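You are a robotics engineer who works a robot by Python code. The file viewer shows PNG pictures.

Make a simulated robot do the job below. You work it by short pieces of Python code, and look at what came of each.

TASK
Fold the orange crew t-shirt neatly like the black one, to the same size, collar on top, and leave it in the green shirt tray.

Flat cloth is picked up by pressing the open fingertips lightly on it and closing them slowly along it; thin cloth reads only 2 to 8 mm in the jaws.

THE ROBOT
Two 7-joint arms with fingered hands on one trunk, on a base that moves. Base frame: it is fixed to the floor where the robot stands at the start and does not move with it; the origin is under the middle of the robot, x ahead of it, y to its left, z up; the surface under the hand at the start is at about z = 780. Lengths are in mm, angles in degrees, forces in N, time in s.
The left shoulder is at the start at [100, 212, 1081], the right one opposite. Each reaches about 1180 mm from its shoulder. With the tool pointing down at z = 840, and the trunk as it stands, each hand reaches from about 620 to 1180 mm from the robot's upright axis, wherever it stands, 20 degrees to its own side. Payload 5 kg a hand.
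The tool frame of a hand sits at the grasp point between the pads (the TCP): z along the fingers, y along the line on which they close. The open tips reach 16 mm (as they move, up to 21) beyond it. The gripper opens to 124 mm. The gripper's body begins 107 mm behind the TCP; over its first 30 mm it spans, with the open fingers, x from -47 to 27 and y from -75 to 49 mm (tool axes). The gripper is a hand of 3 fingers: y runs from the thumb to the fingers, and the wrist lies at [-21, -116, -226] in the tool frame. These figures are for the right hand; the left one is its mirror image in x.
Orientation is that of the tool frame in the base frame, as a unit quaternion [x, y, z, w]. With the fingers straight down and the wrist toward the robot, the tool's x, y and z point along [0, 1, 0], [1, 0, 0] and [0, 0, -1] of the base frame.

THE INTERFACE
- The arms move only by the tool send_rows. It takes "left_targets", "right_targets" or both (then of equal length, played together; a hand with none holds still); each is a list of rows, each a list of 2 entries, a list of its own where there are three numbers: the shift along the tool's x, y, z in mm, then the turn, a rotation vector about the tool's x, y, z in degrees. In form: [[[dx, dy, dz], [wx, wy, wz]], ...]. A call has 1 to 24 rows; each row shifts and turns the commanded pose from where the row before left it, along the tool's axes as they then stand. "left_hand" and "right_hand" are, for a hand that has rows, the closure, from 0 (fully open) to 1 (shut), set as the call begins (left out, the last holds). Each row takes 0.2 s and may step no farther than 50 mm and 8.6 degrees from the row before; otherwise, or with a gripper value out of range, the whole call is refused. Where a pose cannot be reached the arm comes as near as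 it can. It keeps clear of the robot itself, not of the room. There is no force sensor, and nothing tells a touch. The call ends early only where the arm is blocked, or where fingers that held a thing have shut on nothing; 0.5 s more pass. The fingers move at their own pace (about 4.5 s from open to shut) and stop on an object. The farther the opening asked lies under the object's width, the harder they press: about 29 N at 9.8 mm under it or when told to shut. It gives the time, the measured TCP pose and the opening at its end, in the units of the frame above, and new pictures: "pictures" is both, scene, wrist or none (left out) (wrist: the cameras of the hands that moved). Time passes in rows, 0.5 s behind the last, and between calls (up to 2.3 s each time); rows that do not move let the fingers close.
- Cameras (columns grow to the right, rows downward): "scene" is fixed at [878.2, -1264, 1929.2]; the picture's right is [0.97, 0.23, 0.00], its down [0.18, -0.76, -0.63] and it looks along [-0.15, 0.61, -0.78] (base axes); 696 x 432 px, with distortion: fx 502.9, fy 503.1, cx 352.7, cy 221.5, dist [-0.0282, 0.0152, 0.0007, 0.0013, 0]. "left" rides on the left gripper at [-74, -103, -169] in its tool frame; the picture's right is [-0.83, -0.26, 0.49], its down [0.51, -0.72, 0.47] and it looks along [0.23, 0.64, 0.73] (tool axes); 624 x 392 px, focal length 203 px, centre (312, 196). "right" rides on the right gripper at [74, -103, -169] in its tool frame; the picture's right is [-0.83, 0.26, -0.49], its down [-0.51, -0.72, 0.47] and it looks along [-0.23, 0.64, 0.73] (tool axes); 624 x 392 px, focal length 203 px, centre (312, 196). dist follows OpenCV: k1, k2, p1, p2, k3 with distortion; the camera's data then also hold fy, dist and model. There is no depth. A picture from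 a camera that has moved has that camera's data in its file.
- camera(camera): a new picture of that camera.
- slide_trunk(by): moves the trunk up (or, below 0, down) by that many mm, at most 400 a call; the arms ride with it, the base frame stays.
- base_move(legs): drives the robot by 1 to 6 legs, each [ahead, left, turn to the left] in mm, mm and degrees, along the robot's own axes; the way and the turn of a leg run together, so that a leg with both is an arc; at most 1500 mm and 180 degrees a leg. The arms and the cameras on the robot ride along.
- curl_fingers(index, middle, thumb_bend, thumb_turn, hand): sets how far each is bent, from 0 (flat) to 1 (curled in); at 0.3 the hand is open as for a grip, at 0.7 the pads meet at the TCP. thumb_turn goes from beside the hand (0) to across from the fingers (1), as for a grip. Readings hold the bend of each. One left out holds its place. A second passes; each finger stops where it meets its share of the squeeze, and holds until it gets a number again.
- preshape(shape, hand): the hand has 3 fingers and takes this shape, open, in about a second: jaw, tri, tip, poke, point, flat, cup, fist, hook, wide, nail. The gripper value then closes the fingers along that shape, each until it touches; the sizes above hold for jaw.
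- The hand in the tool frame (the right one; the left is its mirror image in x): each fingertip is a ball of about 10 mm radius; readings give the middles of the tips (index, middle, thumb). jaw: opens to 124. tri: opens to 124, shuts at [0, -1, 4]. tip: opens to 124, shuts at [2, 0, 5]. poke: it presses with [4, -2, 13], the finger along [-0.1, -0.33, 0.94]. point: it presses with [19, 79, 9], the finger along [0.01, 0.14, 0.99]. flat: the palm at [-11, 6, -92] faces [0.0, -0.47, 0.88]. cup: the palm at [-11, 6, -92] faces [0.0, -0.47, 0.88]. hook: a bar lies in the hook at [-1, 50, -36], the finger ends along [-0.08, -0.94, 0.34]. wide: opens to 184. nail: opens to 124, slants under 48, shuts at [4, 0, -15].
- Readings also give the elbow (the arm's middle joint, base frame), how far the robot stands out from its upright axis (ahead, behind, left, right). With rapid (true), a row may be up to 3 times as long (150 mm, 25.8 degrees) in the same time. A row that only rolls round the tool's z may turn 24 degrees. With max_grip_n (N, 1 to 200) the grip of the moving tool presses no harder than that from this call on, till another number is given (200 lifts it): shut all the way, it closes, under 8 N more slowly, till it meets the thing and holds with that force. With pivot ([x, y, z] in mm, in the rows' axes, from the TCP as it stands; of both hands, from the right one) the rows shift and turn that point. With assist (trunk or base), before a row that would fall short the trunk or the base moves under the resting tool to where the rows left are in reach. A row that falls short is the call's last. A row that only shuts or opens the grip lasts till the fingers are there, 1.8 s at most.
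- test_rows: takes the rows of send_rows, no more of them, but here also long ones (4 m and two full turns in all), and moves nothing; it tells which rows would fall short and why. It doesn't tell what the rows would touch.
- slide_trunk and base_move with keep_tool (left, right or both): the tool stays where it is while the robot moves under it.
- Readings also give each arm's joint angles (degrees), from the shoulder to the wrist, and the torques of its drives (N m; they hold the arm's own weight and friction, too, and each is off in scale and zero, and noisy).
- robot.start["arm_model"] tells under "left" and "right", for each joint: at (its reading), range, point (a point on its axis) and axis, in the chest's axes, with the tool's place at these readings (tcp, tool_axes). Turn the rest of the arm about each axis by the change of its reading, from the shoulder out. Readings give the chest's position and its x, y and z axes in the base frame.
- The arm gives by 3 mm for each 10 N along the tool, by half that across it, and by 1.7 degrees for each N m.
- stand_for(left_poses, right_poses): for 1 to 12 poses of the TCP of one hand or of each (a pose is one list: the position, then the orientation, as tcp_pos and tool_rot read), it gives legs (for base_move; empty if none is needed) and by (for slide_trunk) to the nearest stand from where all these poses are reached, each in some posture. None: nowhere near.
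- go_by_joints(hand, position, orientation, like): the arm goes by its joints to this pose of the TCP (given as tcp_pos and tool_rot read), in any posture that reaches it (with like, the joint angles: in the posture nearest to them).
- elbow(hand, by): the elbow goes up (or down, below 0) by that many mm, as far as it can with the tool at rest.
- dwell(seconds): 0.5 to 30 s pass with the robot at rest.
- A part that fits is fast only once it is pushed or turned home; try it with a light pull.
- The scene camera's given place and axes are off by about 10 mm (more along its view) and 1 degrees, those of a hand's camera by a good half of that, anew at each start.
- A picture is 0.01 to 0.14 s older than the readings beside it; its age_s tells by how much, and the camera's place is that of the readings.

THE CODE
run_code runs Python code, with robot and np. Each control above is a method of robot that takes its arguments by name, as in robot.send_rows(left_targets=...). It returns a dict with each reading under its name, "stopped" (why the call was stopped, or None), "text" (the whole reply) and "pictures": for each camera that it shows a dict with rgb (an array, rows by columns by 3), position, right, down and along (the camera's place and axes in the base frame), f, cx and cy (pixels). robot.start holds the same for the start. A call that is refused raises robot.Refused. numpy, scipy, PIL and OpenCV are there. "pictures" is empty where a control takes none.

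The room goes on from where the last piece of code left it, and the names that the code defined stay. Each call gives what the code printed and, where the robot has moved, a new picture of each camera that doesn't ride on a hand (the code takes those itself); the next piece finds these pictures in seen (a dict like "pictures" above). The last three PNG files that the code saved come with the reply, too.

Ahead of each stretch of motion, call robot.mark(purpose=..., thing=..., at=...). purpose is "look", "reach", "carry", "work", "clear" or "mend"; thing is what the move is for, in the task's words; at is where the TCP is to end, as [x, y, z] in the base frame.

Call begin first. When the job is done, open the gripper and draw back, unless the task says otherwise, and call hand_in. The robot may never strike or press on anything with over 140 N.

Request:
begin()

```text
The code runs in /workdir/runs/start0.
clock: 0.0
left_tcp_pos: [786.9, 32.5, 1034.4]
left_tool_rot: [0.708, 0.707, -0.002, 0.001]
left_gripper_width: 123.8
left_shape: jaw
left_bend: [0.3, 0.3, 0.3, 0.97]
left_fingertips: [[-8.6, 70.8, 4.2], [15.7, 72.4, 4.5], [0.3, -72.3, 2.0]]
left_joint angles: [125.6, 31.9, -66.7, 104.8, 59.9, -98.3, 64.2]
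left_joint torques: [40.17, 1.14, 17.43, 0.11, -1.05, 0.54, 0.35]
left_elbow: [524.1, 435.9, 1088.9]
right_tcp_pos: [531.0, -643.8, 1013.4]
right_tool_rot: [0.71, 0.705, 0.0, -0.001]
right_gripper_width: 123.8
right_shape: jaw
right_bend: [0.3, 0.3, 0.3, 0.97]
right_fingertips: [[9.2, 70.1, 4.2], [-15.8, 72.2, 5.3], [-0.5, -71.6, 2.5]]
right_joint angles: [53.1, 138.6, -40.8, 112.1, -31.7, 28.0, 154.8]
right_joint torques: [8.9, 31.13, 12.01, -11.27, 0.52, -1.02, 0.31]
right_elbow: [28.0, -546.0, 1418.1]
trunk travel left (down, up): [-270.0, 294.0]
robot x, y, heading: [5.2, 2.7, -0.1]
stands out: [890.0, 300.0, 520.0, 740.0]
chest position: [84.1, 0.1, 1093.1]
chest axes: [[0.8047, 0.0002, -0.5936], [-0.0002, 1.0, 0.0], [0.5936, 0.0001, 0.8047]]
at 0 s; pictures: scene
```

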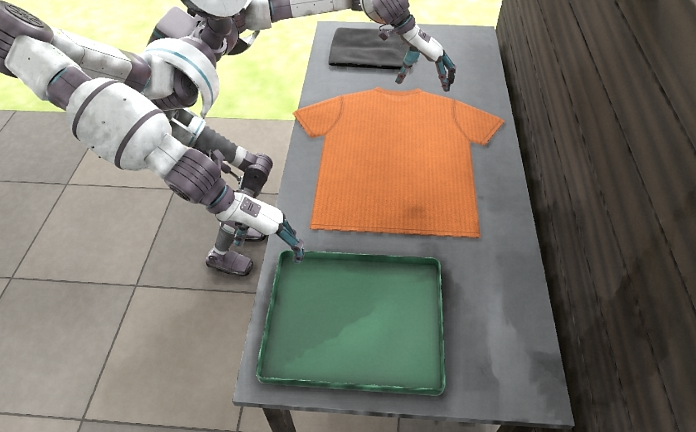

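```python
from PIL import Image
import cv2, json
print(robot.start.keys())
print({k:v for k,v in robot.start.items() if k not in('pictures',)})
P={}
for c in ['scene','left','right']:
    r=robot.camera(camera=c)
    p=r['pictures'][c]; P[c]=p
    print(c,{k:v for k,v in p.items() if k!='rgb'})
    im=Image.fromarray(p['rgb']); im.resize((im.width*2,im.height*2),Image.LANCZOS).save(c+'.png')
```

```text
dict_keys(['stopped', 'text', 'clock', 'left_tcp_pos', 'left_tool_rot', 'left_gripper_width', 'left_shape', 'left_bend', 'left_fingertips', 'left_joint angles', 'left_joint torques', 'left_elbow', 'right_tcp_pos', 'right_tool_rot', 'right_gripper_width', 'right_shape', 'right_bend', 'right_fingertips', 'right_joint angles', 'right_joint torques', 'right_elbow', 'trunk travel left (down, up)', 'robot x, y, heading', 'stands out', 'chest position', 'chest axes', 'pictures', 'arm_model'])
{'stopped': None, 'text': 'clock: 0.0\nleft_tcp_pos: [786.9, 32.5, 1034.4]\nleft_tool_rot: [0.708, 0.707, -0.002, 0.001]\nleft_gripper_width: 123.8\nleft_shape: jaw\nleft_bend: [0.3, 0.3, 0.3, 0.97]\nleft_fingertips: [[-8.6, 70.8, 4.2], [15.7, 72.4, 4.5], [0.3, -72.3, 2.0]]\nleft_joint angles: [125.6, 31.9, -66.7, 104.8, 59.9, -98.3, 64.2]\nleft_joint torques: [40.17, 1.14, 17.43, 0.11, -1.05, 0.54, 0.35]\nleft_elbow: [524.1, 435.9, 1088.9]\nright_tcp_pos: [531.0, -643.8, 1013.4]\nright_tool_rot: [0.71, 0.705, 0.0, -0.001]\nright_gripper_width: 123.8\nright_shape: jaw\nright_bend: [0.3, 0.3, 0.3, 0.97]\nright_fingertips: [[9.2, 70.1, 4.2], [-15.8, 72.2, 5.3], [-0.5, -71.6, 2.5]]\nright_joint angles: [53.1, 138.6, -40.8, 112.1, -31.7, 28.0, 154.8]\nright_joint torques: [8.9, 31.13, 12.01, -11.27, 0.52, -1.02, 0.31]\nright_elbow: [28.0, -546.0, 1418.1]\ntrunk travel left (down, up): [-270.0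, 294.0]\nrobot x, y, heading: [5.2, 2.7, -0.1]\nstands out: [890.0, 300.0, 520.0, 740.0]\nchest position: [84.1, 0.1, 1093.1]\nchest axes: [[0.8047, 0.0002, -0.5936], [-0.0002, 1.0, 0.0], [0.5936, 0.0001, 0.8047]]', 'clock': 0.0, 'left_tcp_pos': [786.9, 32.5, 1034.4], 'left_tool_rot': [0.708, 0.707, -0.002, 0.001], 'left_gripper_width': 123.8, 'left_shape': 'jaw', 'left_bend': [0.3, 0.3, 0.3, 0.97], 'left_fingertips': [[-8.6, 70.8, 4.2], [15.7, 72.4, 4.5], [0.3, -72.3, 2.0]], 'left_joint angles': [125.6, 31.9, -66.7, 104.8, 59.9, -98.3, 64.2], 'left_joint torques': [40.17, 1.14, 17.43, 0.11, -1.05, 0.54, 0.35], 'left_elbow': [524.1, 435.9, 1088.9], 'right_tcp_pos': [531.0, -643.8, 1013.4], 'right_tool_rot': [0.71, 0.705, 0.0, -0.001], 'right_gripper_width': 123.8, 'right_shape': 'jaw', 'right_bend': [0.3, 0.3, 0.3, 0.97], 'right_fingertips': [[9.2, 70.1, 4.2], [-15.8, 72.2, 5.3], [-0.5, -71.6, 2.5]], 'right_joint angles': [53.1, 138.6, -40.8, 112.1, -31.7, 28.0, 154.8], 'right_joint torques': [8.9, 31.13, 12.01, -11.27, 0.52, -1.02, 0.31], 'right_elbow': [28.0, -546.0, 1418.1], 'trunk travel left (down, up)': [-270.0, 294.0], 'robot x, y, heading': [5.2, 2.7, -0.1], 'stands out': [890.0, 300.0, 520.0, 740.0], 'chest position': [84.1, 0.1, 1093.1], 'chest axes': [[0.8047, 0.0002, -0.5936], [-0.0002, 1.0, 0.0], [0.5936, 0.0001, 0.8047]], 'arm_model': {'left': {'at': [125.62, 31.86, -66.69, 104.79, 59.88, -98.3, 64.16], 'range': [[-66.0, 170.0], [-23.0, 147.0], [-147.0, 147.0], [2.0, 144.0], [-164.0, 164.0], [-115.0, 115.0], [-172.0, 172.0]], 'point': [[20.0, 127.9, 0.0], [20.0, 211.7, 0.0], [119.1, 287.5, 71.0], [356.1, 436.3, 258.3], [379.1, 321.8, 345.7], [373.7, 54.9, 483.2], [426.3, 54.6, 467.4]], 'axis': [[0.0, -1.0, 0.0], [-0.5824, 0.0, 0.8129], [-0.6904, -0.5279, -0.4947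], [0.7047, -0.336, -0.6249], [0.018, 0.8889, -0.4577], [-0.2599, -0.4378, -0.8607], [-0.958, 0.0048, 0.2869]], 'slides': [False, False, False, False, False, False, False], 'tcp': [600.4, 32.2, 370.2], 'tool_axes': [[0.004, 1.0, -0.0034], [0.8056, -0.0012, 0.5924], [0.5924, -0.0051, -0.8056]]}, 'right': {'at': [53.13, 138.56, -40.78, 112.11, -31.69, 27.96, 154.79], 'range': [[-66.0, 170.0], [-23.0, 147.0], [-147.0, 147.0], [2.0, 144.0], [-164.0, 164.0], [-115.0, 115.0], [-172.0, 172.0]], 'point': [[20.0, -128.0, 0.0], [20.0, -211.7, 0.0], [-66.1, -306.7, 64.5], [-238.2, -546.0, 227.6], [-110.7, -603.5, 268.7], [179.7, -664.9, 314.2], [232.4, -665.1, 298.4]], 'axis': [[0.0, -1.0, 0.0], [-0.6, 0.0, -0.8], [-0.5997, -0.6619, 0.4498], [-0.009, 0.5676, 0.8232], [0.967, -0.2046, 0.1516], [0.126, 0.9019, 0.4131], [0.9579, -0.0023, -0.2871]], 'slides': [False, False, False, False, False, False, False], 'tcp': [406.7, -643.9, 201.2], 'tool_axes': [[0.0042, 1.0, 0.0057], [0.8058, -0.0067, 0.5922], [0.5922, 0.0021, -0.8058]]}}}
scene {'position': array([  878.2, -1264. ,  1929.2]), 'right': array([0.9729, 0.2312, 0.    ]), 'down': array([ 0.1795, -0.7553, -0.6304]), 'along': array([-0.1458,  0.6133, -0.7763]), 'f': 502.9, 'cx': 352.7, 'cy': 221.5, 'fy': 503.1, 'dist': array([-0.0282,  0.0152,  0.0007,  0.0013,  0.    ]), 'model': 'radial', 'age_s': 0.101}
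left {'position': array([ 684.5,  -40.4, 1204.3]), 'right': array([-0.2631, -0.8323, -0.4879]), 'down': array([-0.7215,  0.5056, -0.4731]), 'along': array([ 0.6405,  0.2275, -0.7335]), 'f': 203.2, 'cx': 312.0, 'cy': 196.0, 'age_s': 0.11}
right {'position': array([ 428.9, -569.5, 1182.6]), 'right': array([ 0.2569, -0.833 ,  0.49  ]), 'down': array([-0.7256, -0.5011, -0.4716]), 'along': array([ 0.6383, -0.2344, -0.7331]), 'f': 203.2, 'cx': 312.0, 'cy': 196.0, 'age_s': 0.091}
at 0 s; pictures: scene.png, left.png, right.png
```

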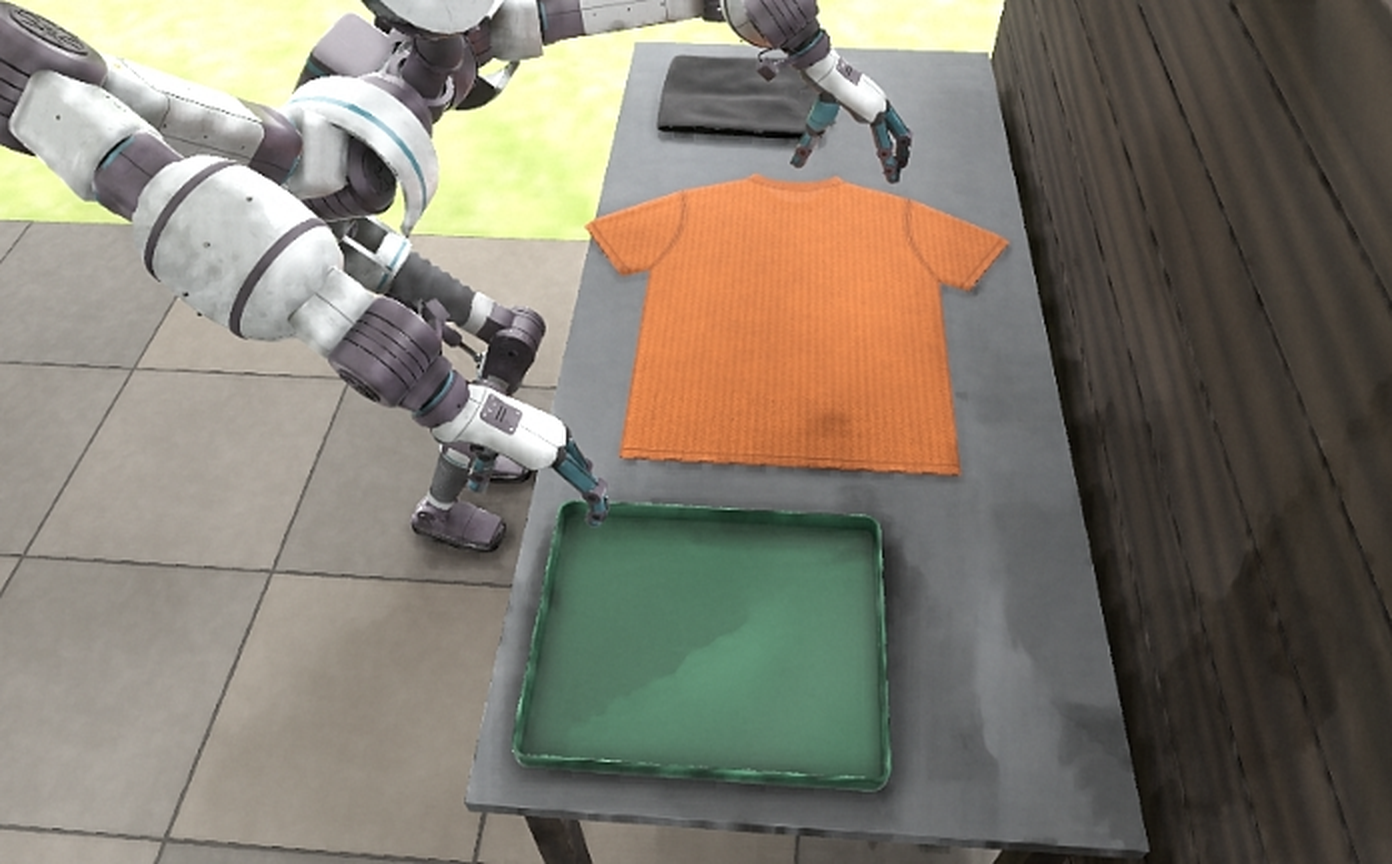

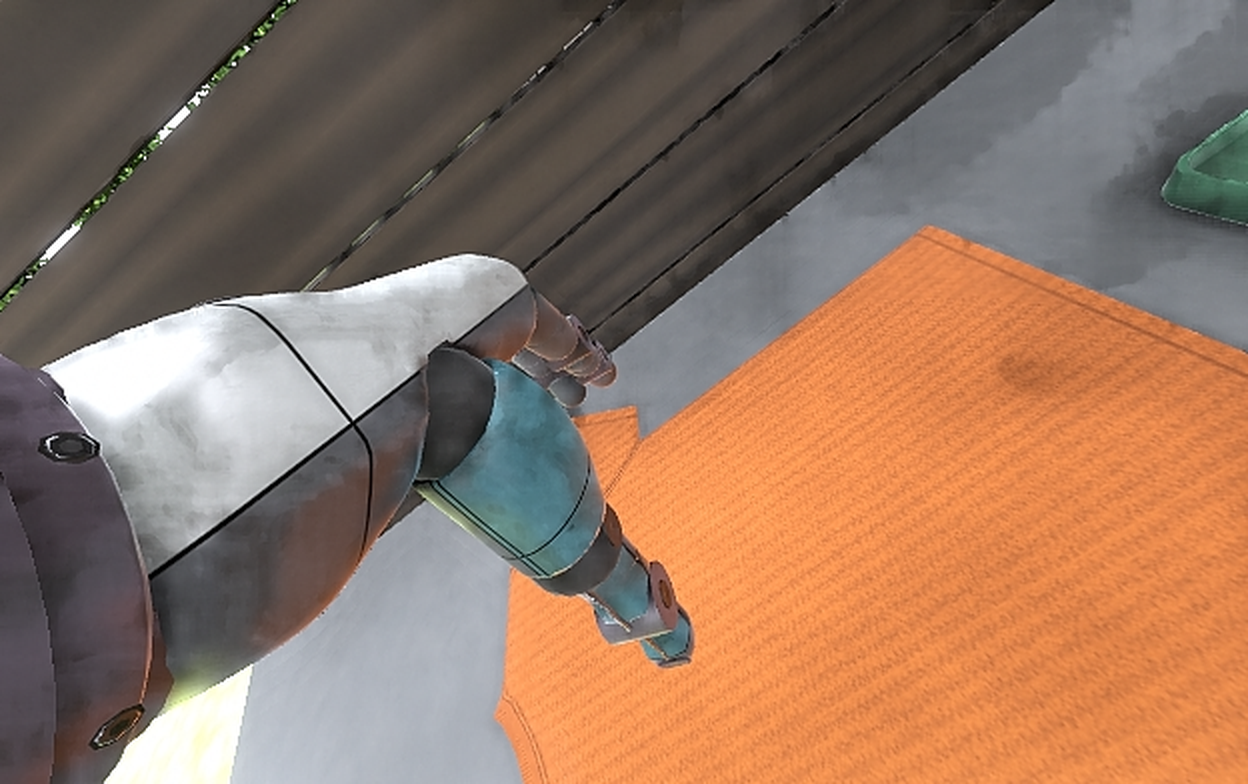

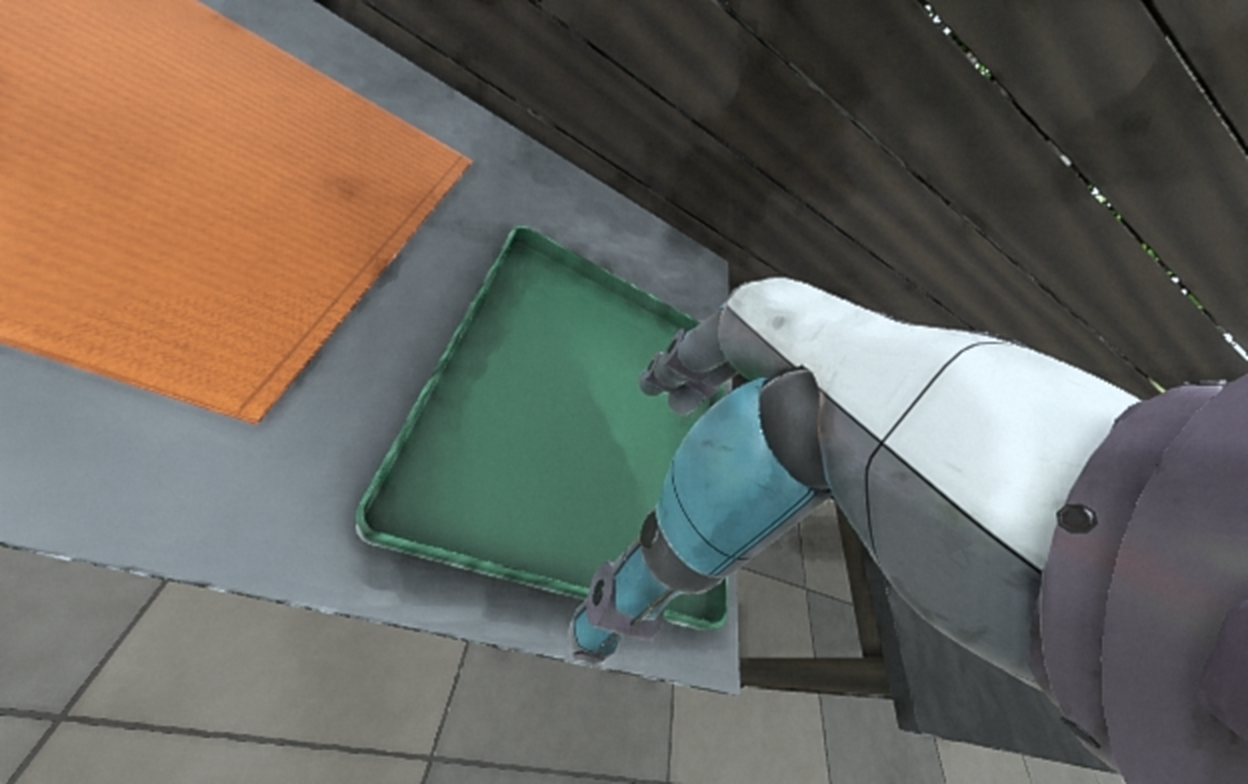

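```python
from PIL import ImageDraw
def proj(p,X):
    X=np.asarray(X,float); d=X-p['position']
    x=d@p['right']; y=d@p['down']; z=d@p['along']
    z=np.where(z<1e-3,1e-3,z)
    x=x/z;y=y/z
    if 'dist' in p:
        k1,k2,p1,p2,k3=p['dist']; r2=x*x+y*y
        rad=1+k1*r2+k2*r2**2+k3*r2**3
        x,y=x*rad+2*p1*x*y+p2*(r2+2*x*x), y*rad+p1*(r2+2*y*y)+2*p2*x*y
    return np.stack([p['f']*x+p['cx'],p.get('fy',p['f'])*y+p['cy']],-1)
def ray(p,u,v):
    if 'dist' in p:
        K=np.array([[p['f'],0,p['cx']],[0,p['fy'],p['cy']],[0,0,1]])
        x,y=cv2.undistortPoints(np.array([[[u,v]]],float),K,np.array(p['dist']))[0,0]
    else: x=(u-p['cx'])/p['f'];y=(v-p['cy'])/p['f']
    d=x*p['right']+y*p['down']+p['along']; return d/np.linalg.norm(d)
def hit(p,u,v,z=780):
    d=ray(p,u,v); return p['position']+d*(z-p['position'][2])/d[2]
def ortho(p,x0=300,x1=1300,y0=-1100,y1=900,s=0.7,z=780,grid=True):
    # image: right = +x , up = +y
    xs=np.arange(x0,x1,1/s); ys=np.arange(y1,y0,-1/s)
    X,Y=np.meshgrid(xs,ys)
    uv=proj(p,np.stack([X,Y,np.full_like(X,z)],-1)).astype(np.float32)
    im=cv2.remap(p['rgb'],uv[...,0],uv[...,1],cv2.INTER_CUBIC)
    im=Image.fromarray(im)
    if grid:
        d=ImageDraw.Draw(im,'RGBA')
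        for x in range(int(np.ceil(x0/100))*100,x1,100):
            d.line([((x-x0)*s,0),((x-x0)*s,im.height)],fill=(255,255,255,70)); d.text(((x-x0)*s+2,2),str(x),fill=(255,255,0,255))
        for y in range(int(np.ceil(y0/100))*100,y1,100):
            d.line([(0,(y1-y)*s),(im.width,(y1-y)*s)],fill=(255,255,255,70)); d.text((2,(y1-y)*s+2),str(y),fill=(255,255,0,255))
    return im
ortho(P['scene'],200,1300,-1100,1000).save('o1.png')
im=Image.fromarray(P['scene']['rgb']).crop((310,10,470,100)); im=im.resize((1280,720),Image.BICUBIC)
a=np.array(im).astype(float); a=255*(a/255)**0.6; Image.fromarray(a.astype('uint8')).save('o2.png')
a=[ortho(P[c],200,1300,-1100,1000,s=0.55) for c in ('left','right')]
Image.fromarray(np.hstack([np.array(i) for i in a])).save('o3.png')
```

```text
at 0 s; pictures: o1.png, o2.png, o3.png
```

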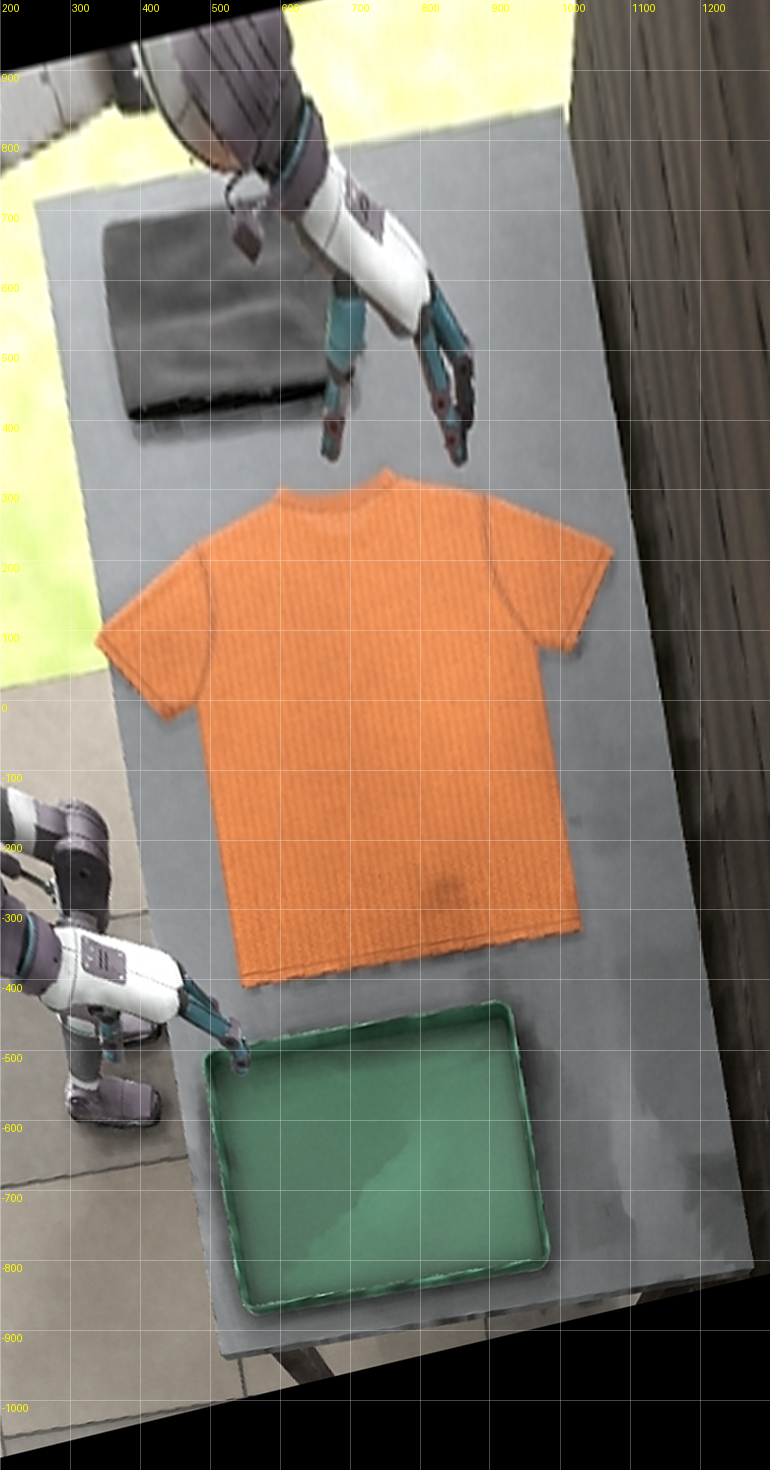

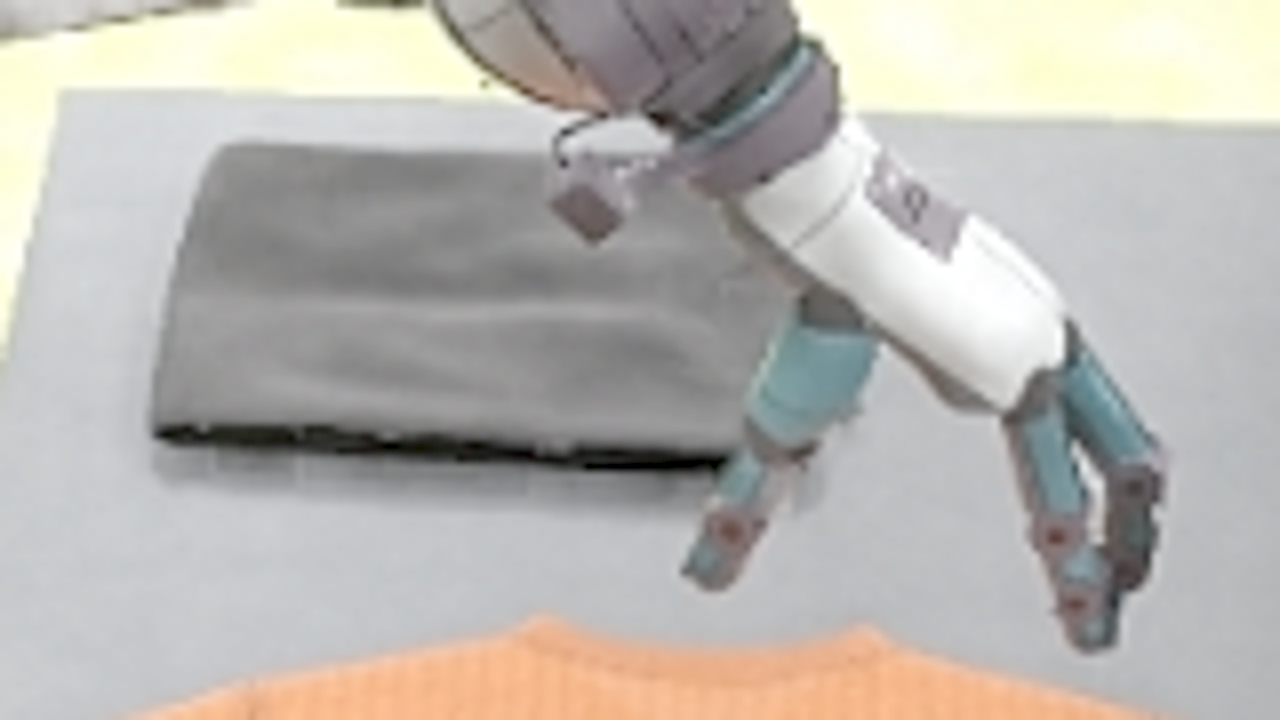

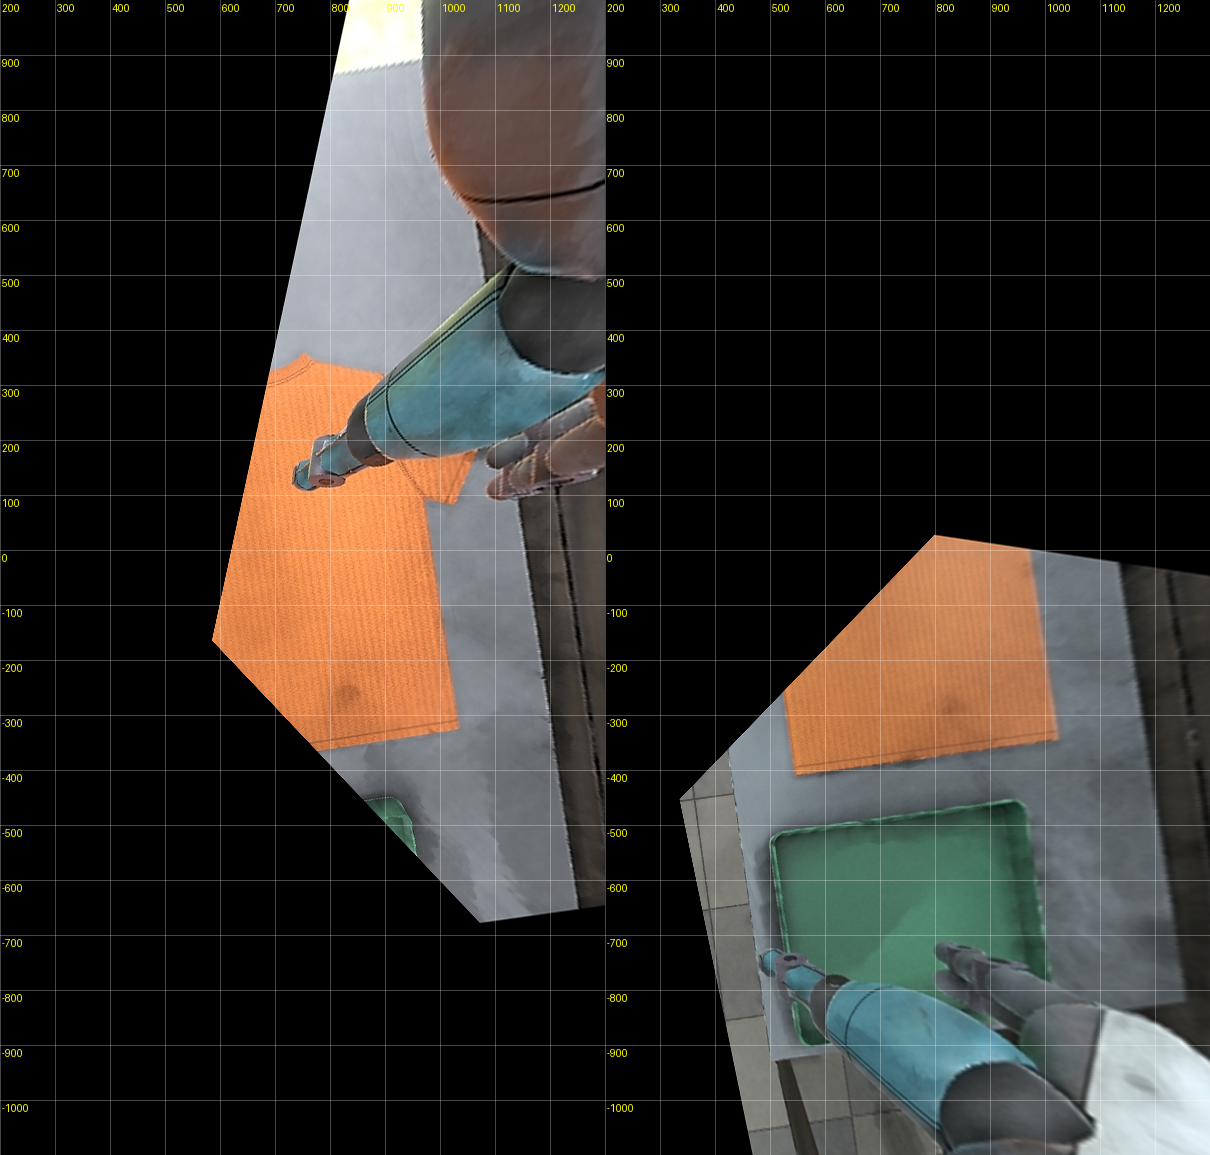

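```python
def crop(p,box,k,gamma=1,grid=10):
    rgb=p['rgb'] if isinstance(p,dict) else p
    im=Image.fromarray(rgb).crop(box); im=im.resize((im.width*k,im.height*k),Image.BICUBIC)
    if gamma!=1:
        im=Image.fromarray((255*(np.array(im)/255.)**gamma).astype('uint8'))
    if grid:
        d=ImageDraw.Draw(im,'RGBA')
        for x in range(int(np.ceil(box[0]/grid))*grid,box[2],grid):
            X=(x-box[0]+.5)*k; d.line([(X,0),(X,8)],fill=(255,255,0,255)); d.text((X+2,8),str(x),fill=(255,255,0,255))
        for y in range(int(np.ceil(box[1]/grid))*grid,box[3],grid):
            Y=(y-box[1]+.5)*k; d.line([(0,Y),(8,Y)],fill=(255,255,0,255)); d.text((10,Y-4),str(y),fill=(255,255,0,255))
    return im
def avg(c,n=6):
    ps=[robot.camera(camera=c)['pictures'][c] for i in range(n)]
    p=dict(ps[-1]); p['rgb']=np.mean([q['rgb'] for q in ps],0).round().astype('uint8'); return p
P0={c:avg(c) for c in ['scene','left','right']}
crop(P0['scene'],(280,40,520,250),6).save('o1.png')
crop(P0['right'],(0,0,300,260),5).save('o2.png')
crop(P0['left'],(230,90,624,392),4).save('o3.png')
```

```text
at 0 s; pictures: o1.png, o2.png, o3.png
```

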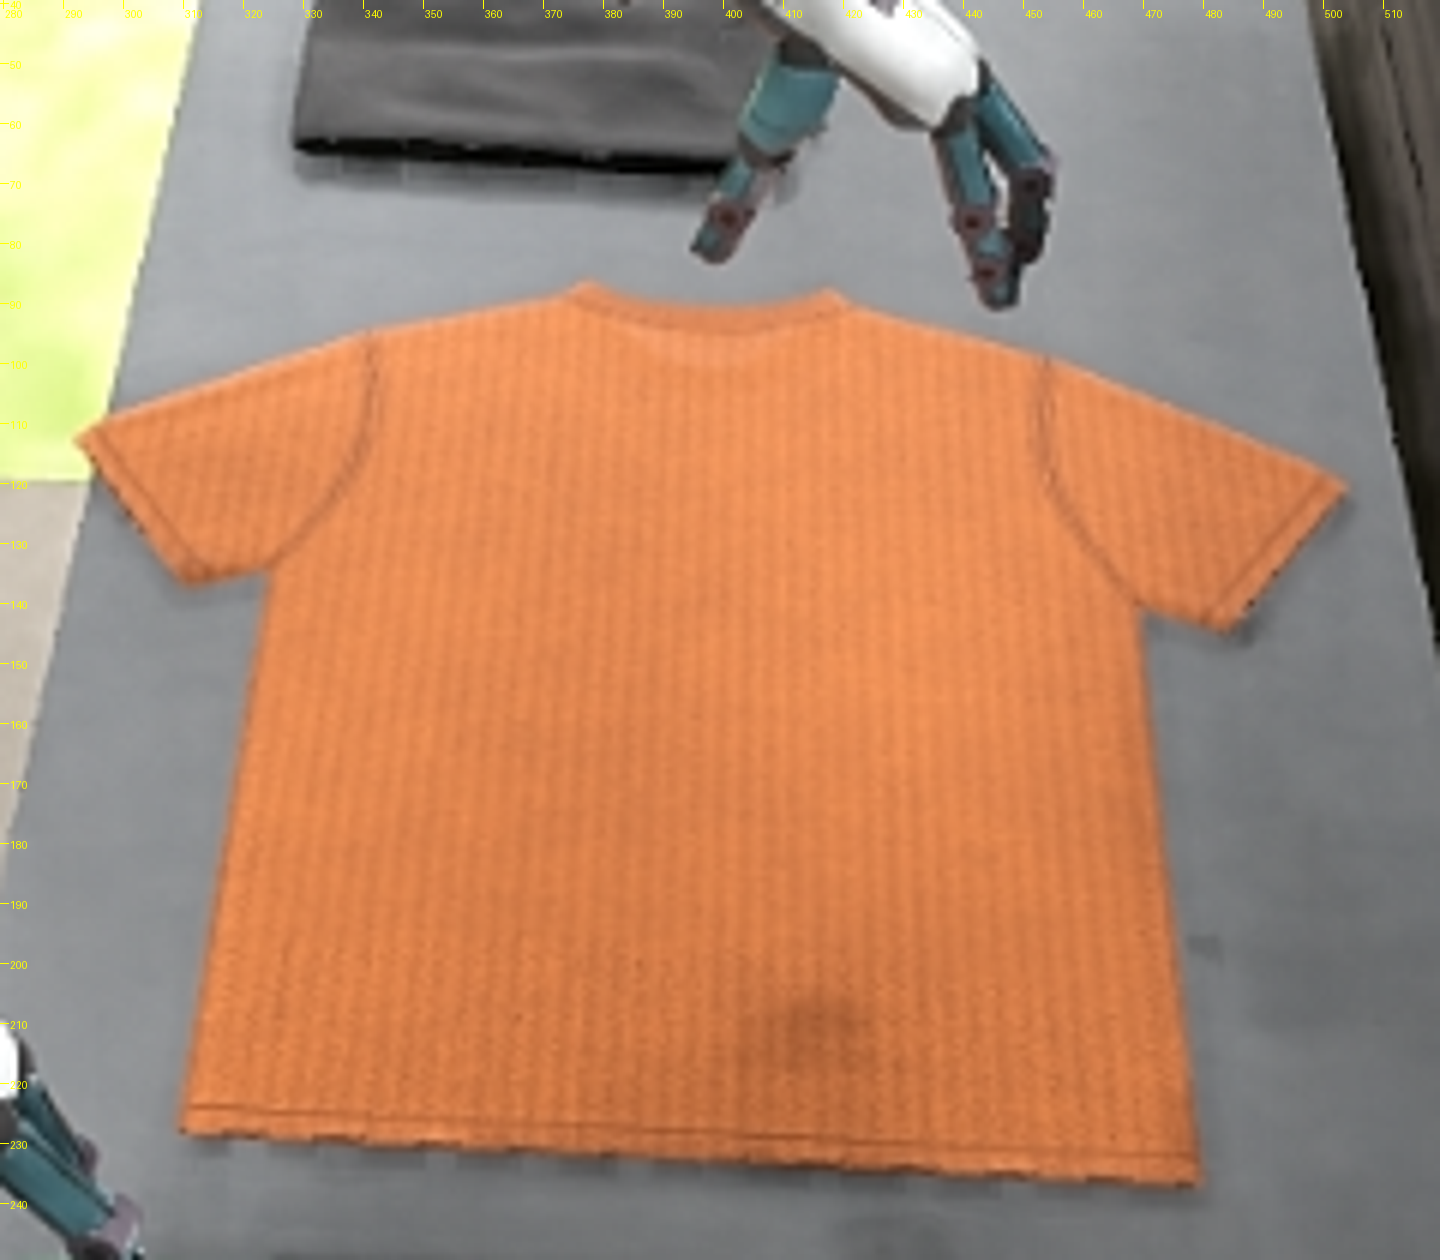

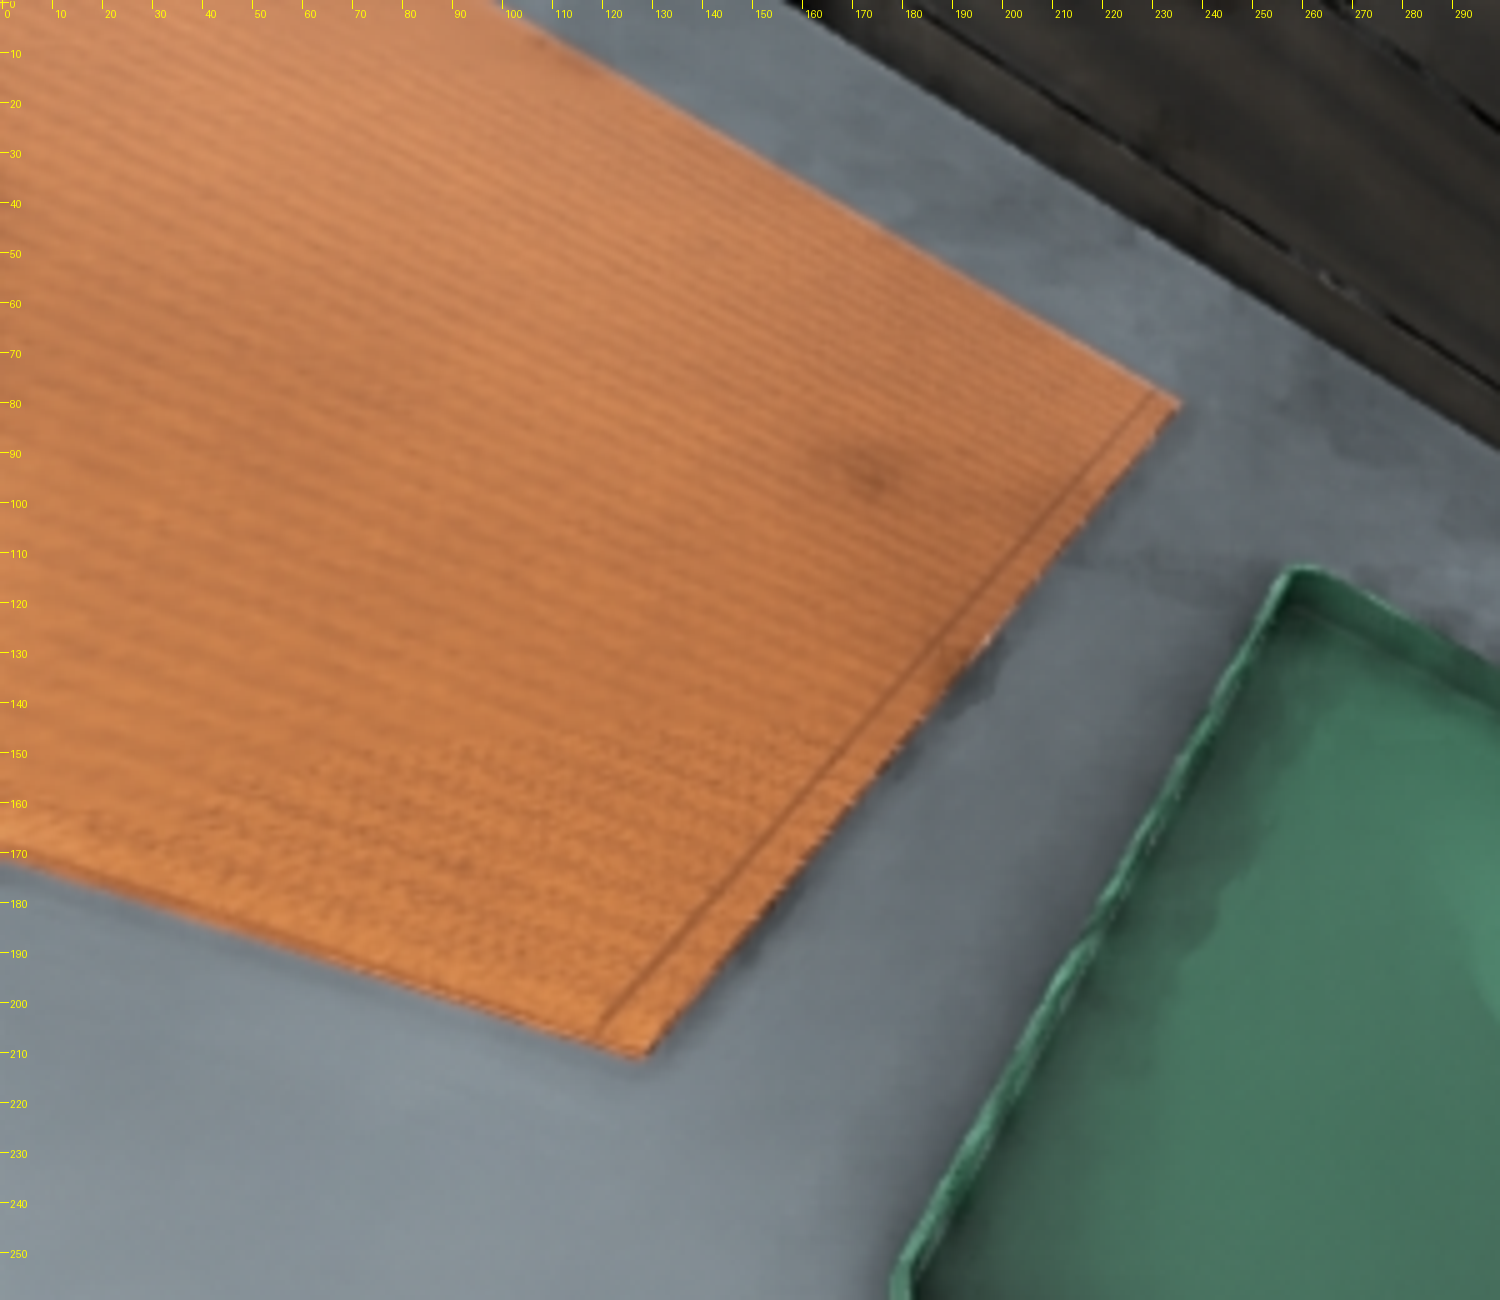

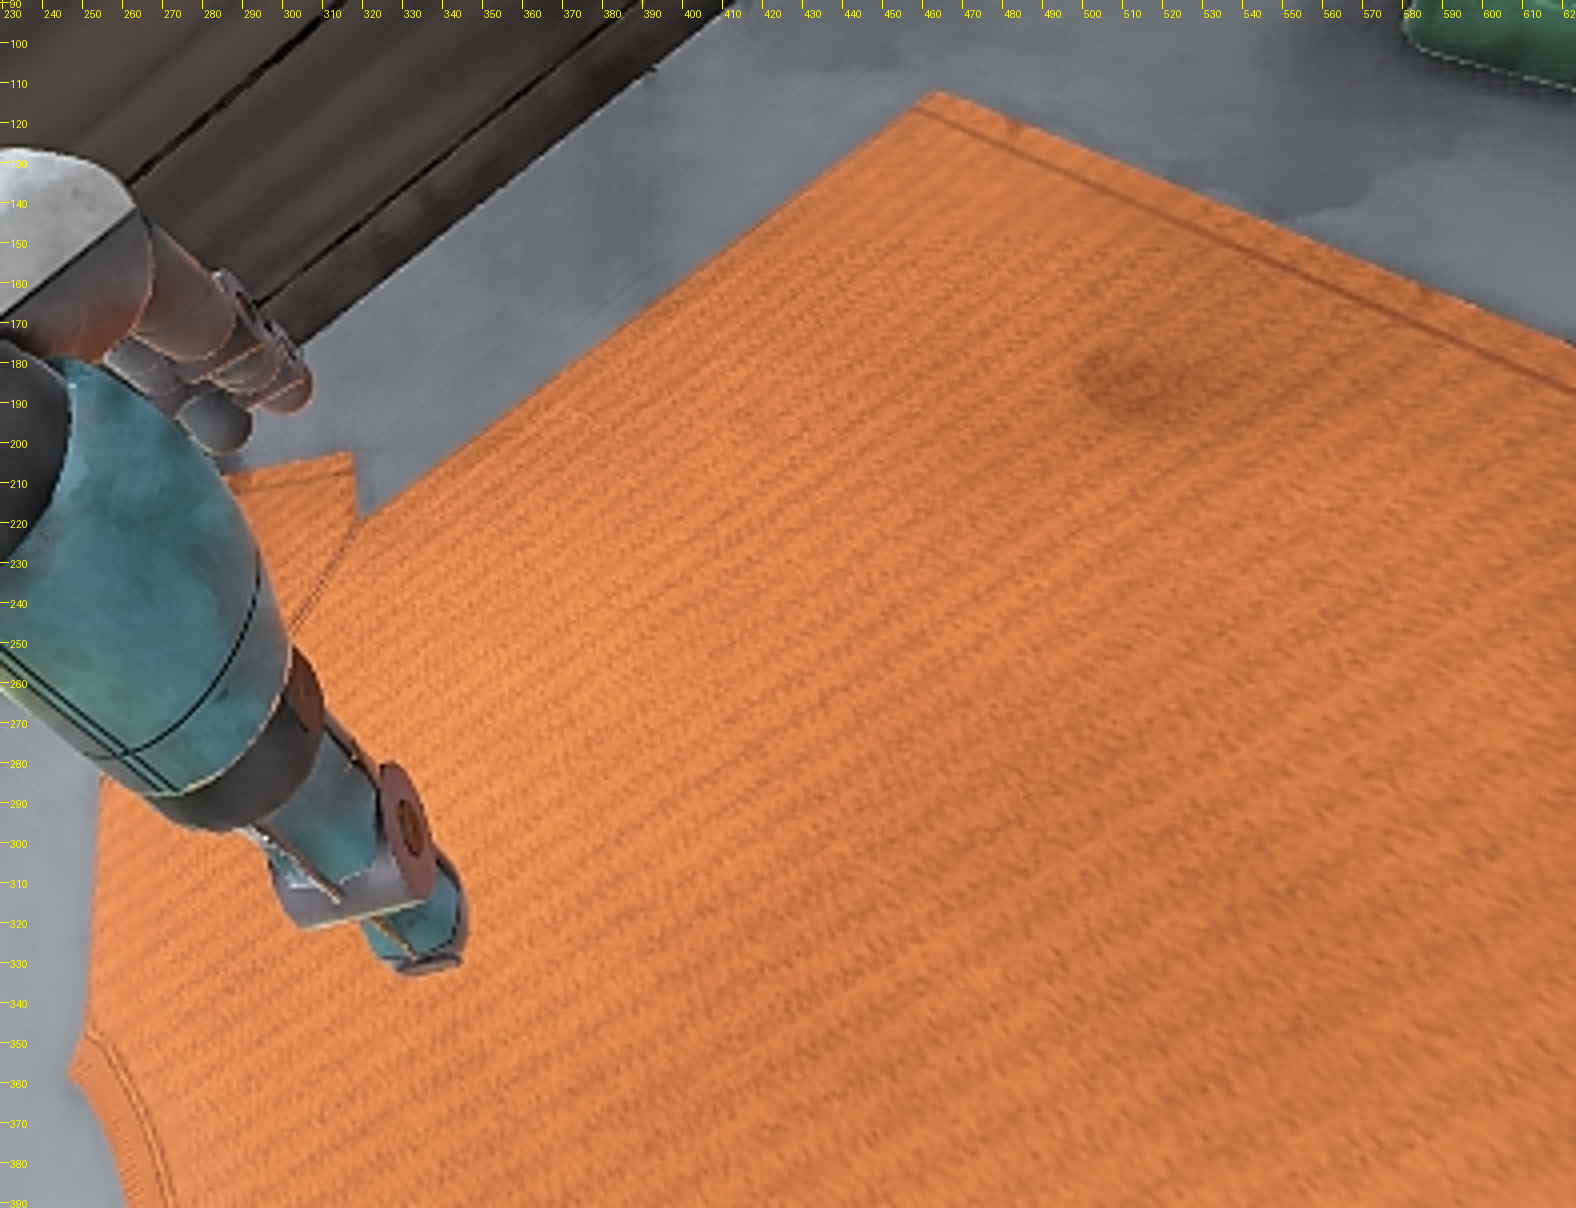

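```python
from scipy.spatial.transform import Rotation as Rot
from scipy.optimize import least_squares
S0=robot.start
def pose(r,h): return np.array(r[h+'_tcp_pos'],float),Rot.from_quat(r[h+'_tool_rot'])
def tips(r,h):
    p,R=pose(r,h); return p+R.apply(np.array(r[h+'_fingertips'],float))
def cc(box,k,X,Y): return (box[0]+X/k,box[1]+Y/k)
sc=lambda X,Y:cc((280,40),6,X,Y); rc=lambda X,Y:cc((0,0),5,X,Y); lc=lambda X,Y:cc((230,90),4,X,Y); h2=lambda X,Y:(X/2,Y/2)
# views: name -> (camera, picture)
V={'s':('scene',P0['scene']),'l0':('left',P0['left']),'r0':('right',P0['right'])}
obs=[('s','hemN',sc(178,1133)),('s','hemF',sc(1203,1187)),('s','pitF',sc(1141,612)),('s','slbF',sc(1232,632)),('s','tipF',sc(1349,486)),('s','colF',sc(832,288)),('s','colN',sc(587,281)),('s','tipN',sc(74,438)),('s','slbN',sc(185,587)),('s','pitN',sc(268,571)),('s','stain',sc(815,1030)),('s','shF',sc(1047,355)),('s','shN',sc(372,331)),
('r0','hemF',rc(1183,403)),('r0','hemN',rc(643,1061)),('r0','stain',rc(868,470)),
('l0','hemF',lc(936,89)),('l0','pitF',lc(362,519)),('l0','slbF',lc(351,452)),('l0','colF',lc(68,1073)),('l0','stain',lc(1125,385)),
('s','TNR',h2(466,803)),('s','TFR',h2(1147,850)),('s','TFL',h2(991,53)),('s','TNL',h2(636,43)),('r0','TNR',h2(741,693)),('r0','TFR',h2(728,262))]
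tl=tips(S0,'left'); tr=tips(S0,'right')
known=[('s',tl[2],sc(714,243),1.3),('s',tl[0],sc(997,288),1.3),('s',tl[1],sc(1029,243),1.3),('l0',tl[0],lc(285,385),1.5),('l0',tl[1],lc(222,424),1.5),('s',tr[0],h2(596,515),1.5),('r0',tr[0],h2(654,381),1.5),('r0',tr[1],h2(684,398),1.5)]
for v,X,uv,s in known: print(v,proj(V[v][1],X).round(1),np.round(uv,1))
CAL={c:np.zeros(6) for c in('scene','left','right')}
def corr(p,x):
    A=np.array([p['right'],p['down'],p['along']]).T
    B=A@Rot.from_rotvec(np.radians(x[3:])).as_matrix()
    q=dict(p); q['position']=p['position']+A@x[:3]; q['right'],q['down'],q['along']=B.T; return q
def BA(verbose=True):
    names=sorted({o[1] for o in obs}); cams=['scene','left','right']
    x0=np.zeros(19+2*len(names)); x0[18]=780
    for i,n in enumerate(names):
        o=[o for o in obs if o[1]==n][0]; x0[19+2*i:21+2*i]=hit(V[o[0]][1],*o[2])[:2]
    def res(x):
        C={v:corr(p,x[6*cams.index(c):6*cams.index(c)+6]) for v,(c,p) in V.items()}
        r=[]
        for v,n,uv in obs:
            i=names.index(n); z=x[18]+(0 if n[0]=='T' else 4)
            r+=list((proj(C[v],[x[19+2*i],x[20+2*i],z])-uv)/(2 if n=='stain' else 0.7))
        for v,X,uv,s in known: r+=list((proj(C[v],X)-uv)/s)
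        r+=list(x[:6]/[8,8,12,.7,.7,.7])+list(x[6:12]/[4,4,5,.5,.5,.5])+list(x[12:18]/[4,4,5,.5,.5,.5])+[(x[18]-780)/8]
        return np.array(r)
    s=least_squares(res,x0); x=s.x
    sd=np.sqrt(np.diag(np.linalg.inv(s.jac.T@s.jac)))
    for i,c in enumerate(cams): CAL[c]=x[6*i:6*i+6]
    pts={n:x[19+2*i:21+2*i] for i,n in enumerate(names)}
    if verbose:
        print('cost',s.cost,'table',x[18],sd[18]); print({c:CAL[c].round(2) for c in cams})
        for i,n in enumerate(names): print(n,pts[n].round(1),sd[19+2*i:21+2*i].round(1))
        print(np.round(s.fun,1))
    return pts,x[18]
pts,ZT=BA()
```

```text
s [399.3  74.6] [399.   80.5]
s [446.2  83.7] [446.2  88. ]
s [447.7  79.2] [451.5  80.5]
l0 [300.8 187.9] [301.2 186.2]
l0 [285.1 196.9] [285.5 196. ]
s [298.  245.9] [298.  257.5]
r0 [323.2 187.7] [327.  190.5]
r0 [339.  197.1] [342. 199.]
cost 21.488756176370334 table 782.3045686666886 2.6630282750026146
{'scene': array([ 1.28, -7.8 ,  7.58,  0.38, -0.26,  0.65]), 'left': array([-1.65,  1.14, -0.47, -0.07,  0.48, -0.04]), 'right': array([ -1.13,   0.31, -10.04,   0.92,  -1.09,   0.02])}
TFL [1010.   866.2] [ 5.1 10.3]
TFR [1260.6 -799.6] [5.  3.3]
TNL [243.5 746. ] [ 6.1 10.7]
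TNR [ 504.1 -917.6] [2.9 3.5]
colF [747.6 349.2] [3.  4.9]
colN [597.1 322.2] [3.8 6.3]
hemF [1023.6 -321.3] [3.  2.8]
hemN [ 537.7 -396.7] [2.  2.4]
pitF [962.1  86.9] [2.9 3.1]
pitN [472.6  12.6] [3.5 4.9]
shF [886.9 308. ] [3.6 6. ]
shN [477.  243.5] [4.  6.1]
slbF [1013.    78.5] [3.1 3.2]
slbN [429.9 -10.8] [3.6 4.9]
stain [ 829.1 -259.9] [3.4 3.3]
tipF [1071.7  221.2] [3.8 5.8]
tipN [327.4 104.3] [4.2 5.8]
[ 0.   0.9  0.2  0.6  0.3 -0.7  0.2 -0.   0.  -0.  -0.3 -0.4 -0.   0.
  0.  -0.   0.  -0.   0.  -0.   0.2 -0.3  0.  -0.   0.  -0.  -0.3 -0.
 -0.3 -0.2 -0.5 -0.6  0.   0.3  0.4 -0.   0.1  0.2  0.1 -0.2  0.4 -0.6
 -0.2  0.  -0.1  0.2 -0.   0.  -0.  -0.  -0.  -0.1 -0.1 -0.4  0.6 -0.8
  0.6 -0.  -2.4  2.2 -0.6  0.3 -0.5 -0.2  1.1 -2.7  0.3  0.4  0.6  0.7
  0.2 -1.   0.6  0.5 -0.4  0.9 -0.4  0.3 -0.1 -0.1  1.  -0.1 -0.3  0.1
 -2.   1.8 -2.2  0.   0.3]
at 0 s; pictures: none, as the robot has not moved
```

```python
def C(p,c): return corr(p,CAL[c])
O=(pts['hemN']+pts['hemF'])/2
top=(pts['colF']+pts['colN']+pts['pitF']+pts['pitN']+pts['tipF']+pts['tipN'])/6
ev=(top-O)/np.linalg.norm(top-O); eu=np.array([ev[1],-ev[0]]); YAW=np.degrees(np.arctan2(eu[1],eu[0])); print(O,YAW)
def uv(xy): d=np.asarray(xy)[...,:2]-O; return np.stack([d@eu,d@ev],-1)
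def W(u,v,z): return np.array([*(O+u*eu+v*ev),z])
for n,p in pts.items(): print(n,uv(p).round(0))
def wall(p,u,s=0.6):
    vs=np.arange(1300,-700,-1/s); zs=np.arange(1400,600,-1/s); Vv,Z=np.meshgrid(vs,zs)
    X=np.stack([O[0]+u*eu[0]+Vv*ev[0],O[1]+u*eu[1]+Vv*ev[1],Z],-1)
    q=proj(p,X).astype(np.float32)-.5
    im=cv2.remap(p['rgb'],q[...,0],q[...,1],cv2.INTER_LINEAR)
    return (255*(im/255.)**.6).astype('uint8')
for i,u in enumerate([405,450]):
    ims=[wall(C(P0[c],c),u) for c in('left','right','scene')]
    Image.fromarray(np.hstack([ims[0][:,400:900],ims[1][:,700:1200],ims[2][:,300:800]])).save(f'o{i+1}.png')
```

```text
[ 780.69109306 -359.0017965 ] 8.844236217746863
TFL [ 415. 1175.]
TFR [ 407. -509.]
TNL [-361. 1174.]
TNR [-359. -509.]
colF [ 76. 705.]
colN [-77. 701.]
hemF [246.  -0.]
hemN [-246.    0.]
pitF [248. 413.]
pitN [-247.  415.]
shF [207. 643.]
shN [-207.  642.]
slbF [297. 397.]
slbN [-293.  398.]
stain [63. 90.]
tipF [377. 529.]
tipN [-377.  527.]
at 0 s; pictures: o1.png, o2.png
```

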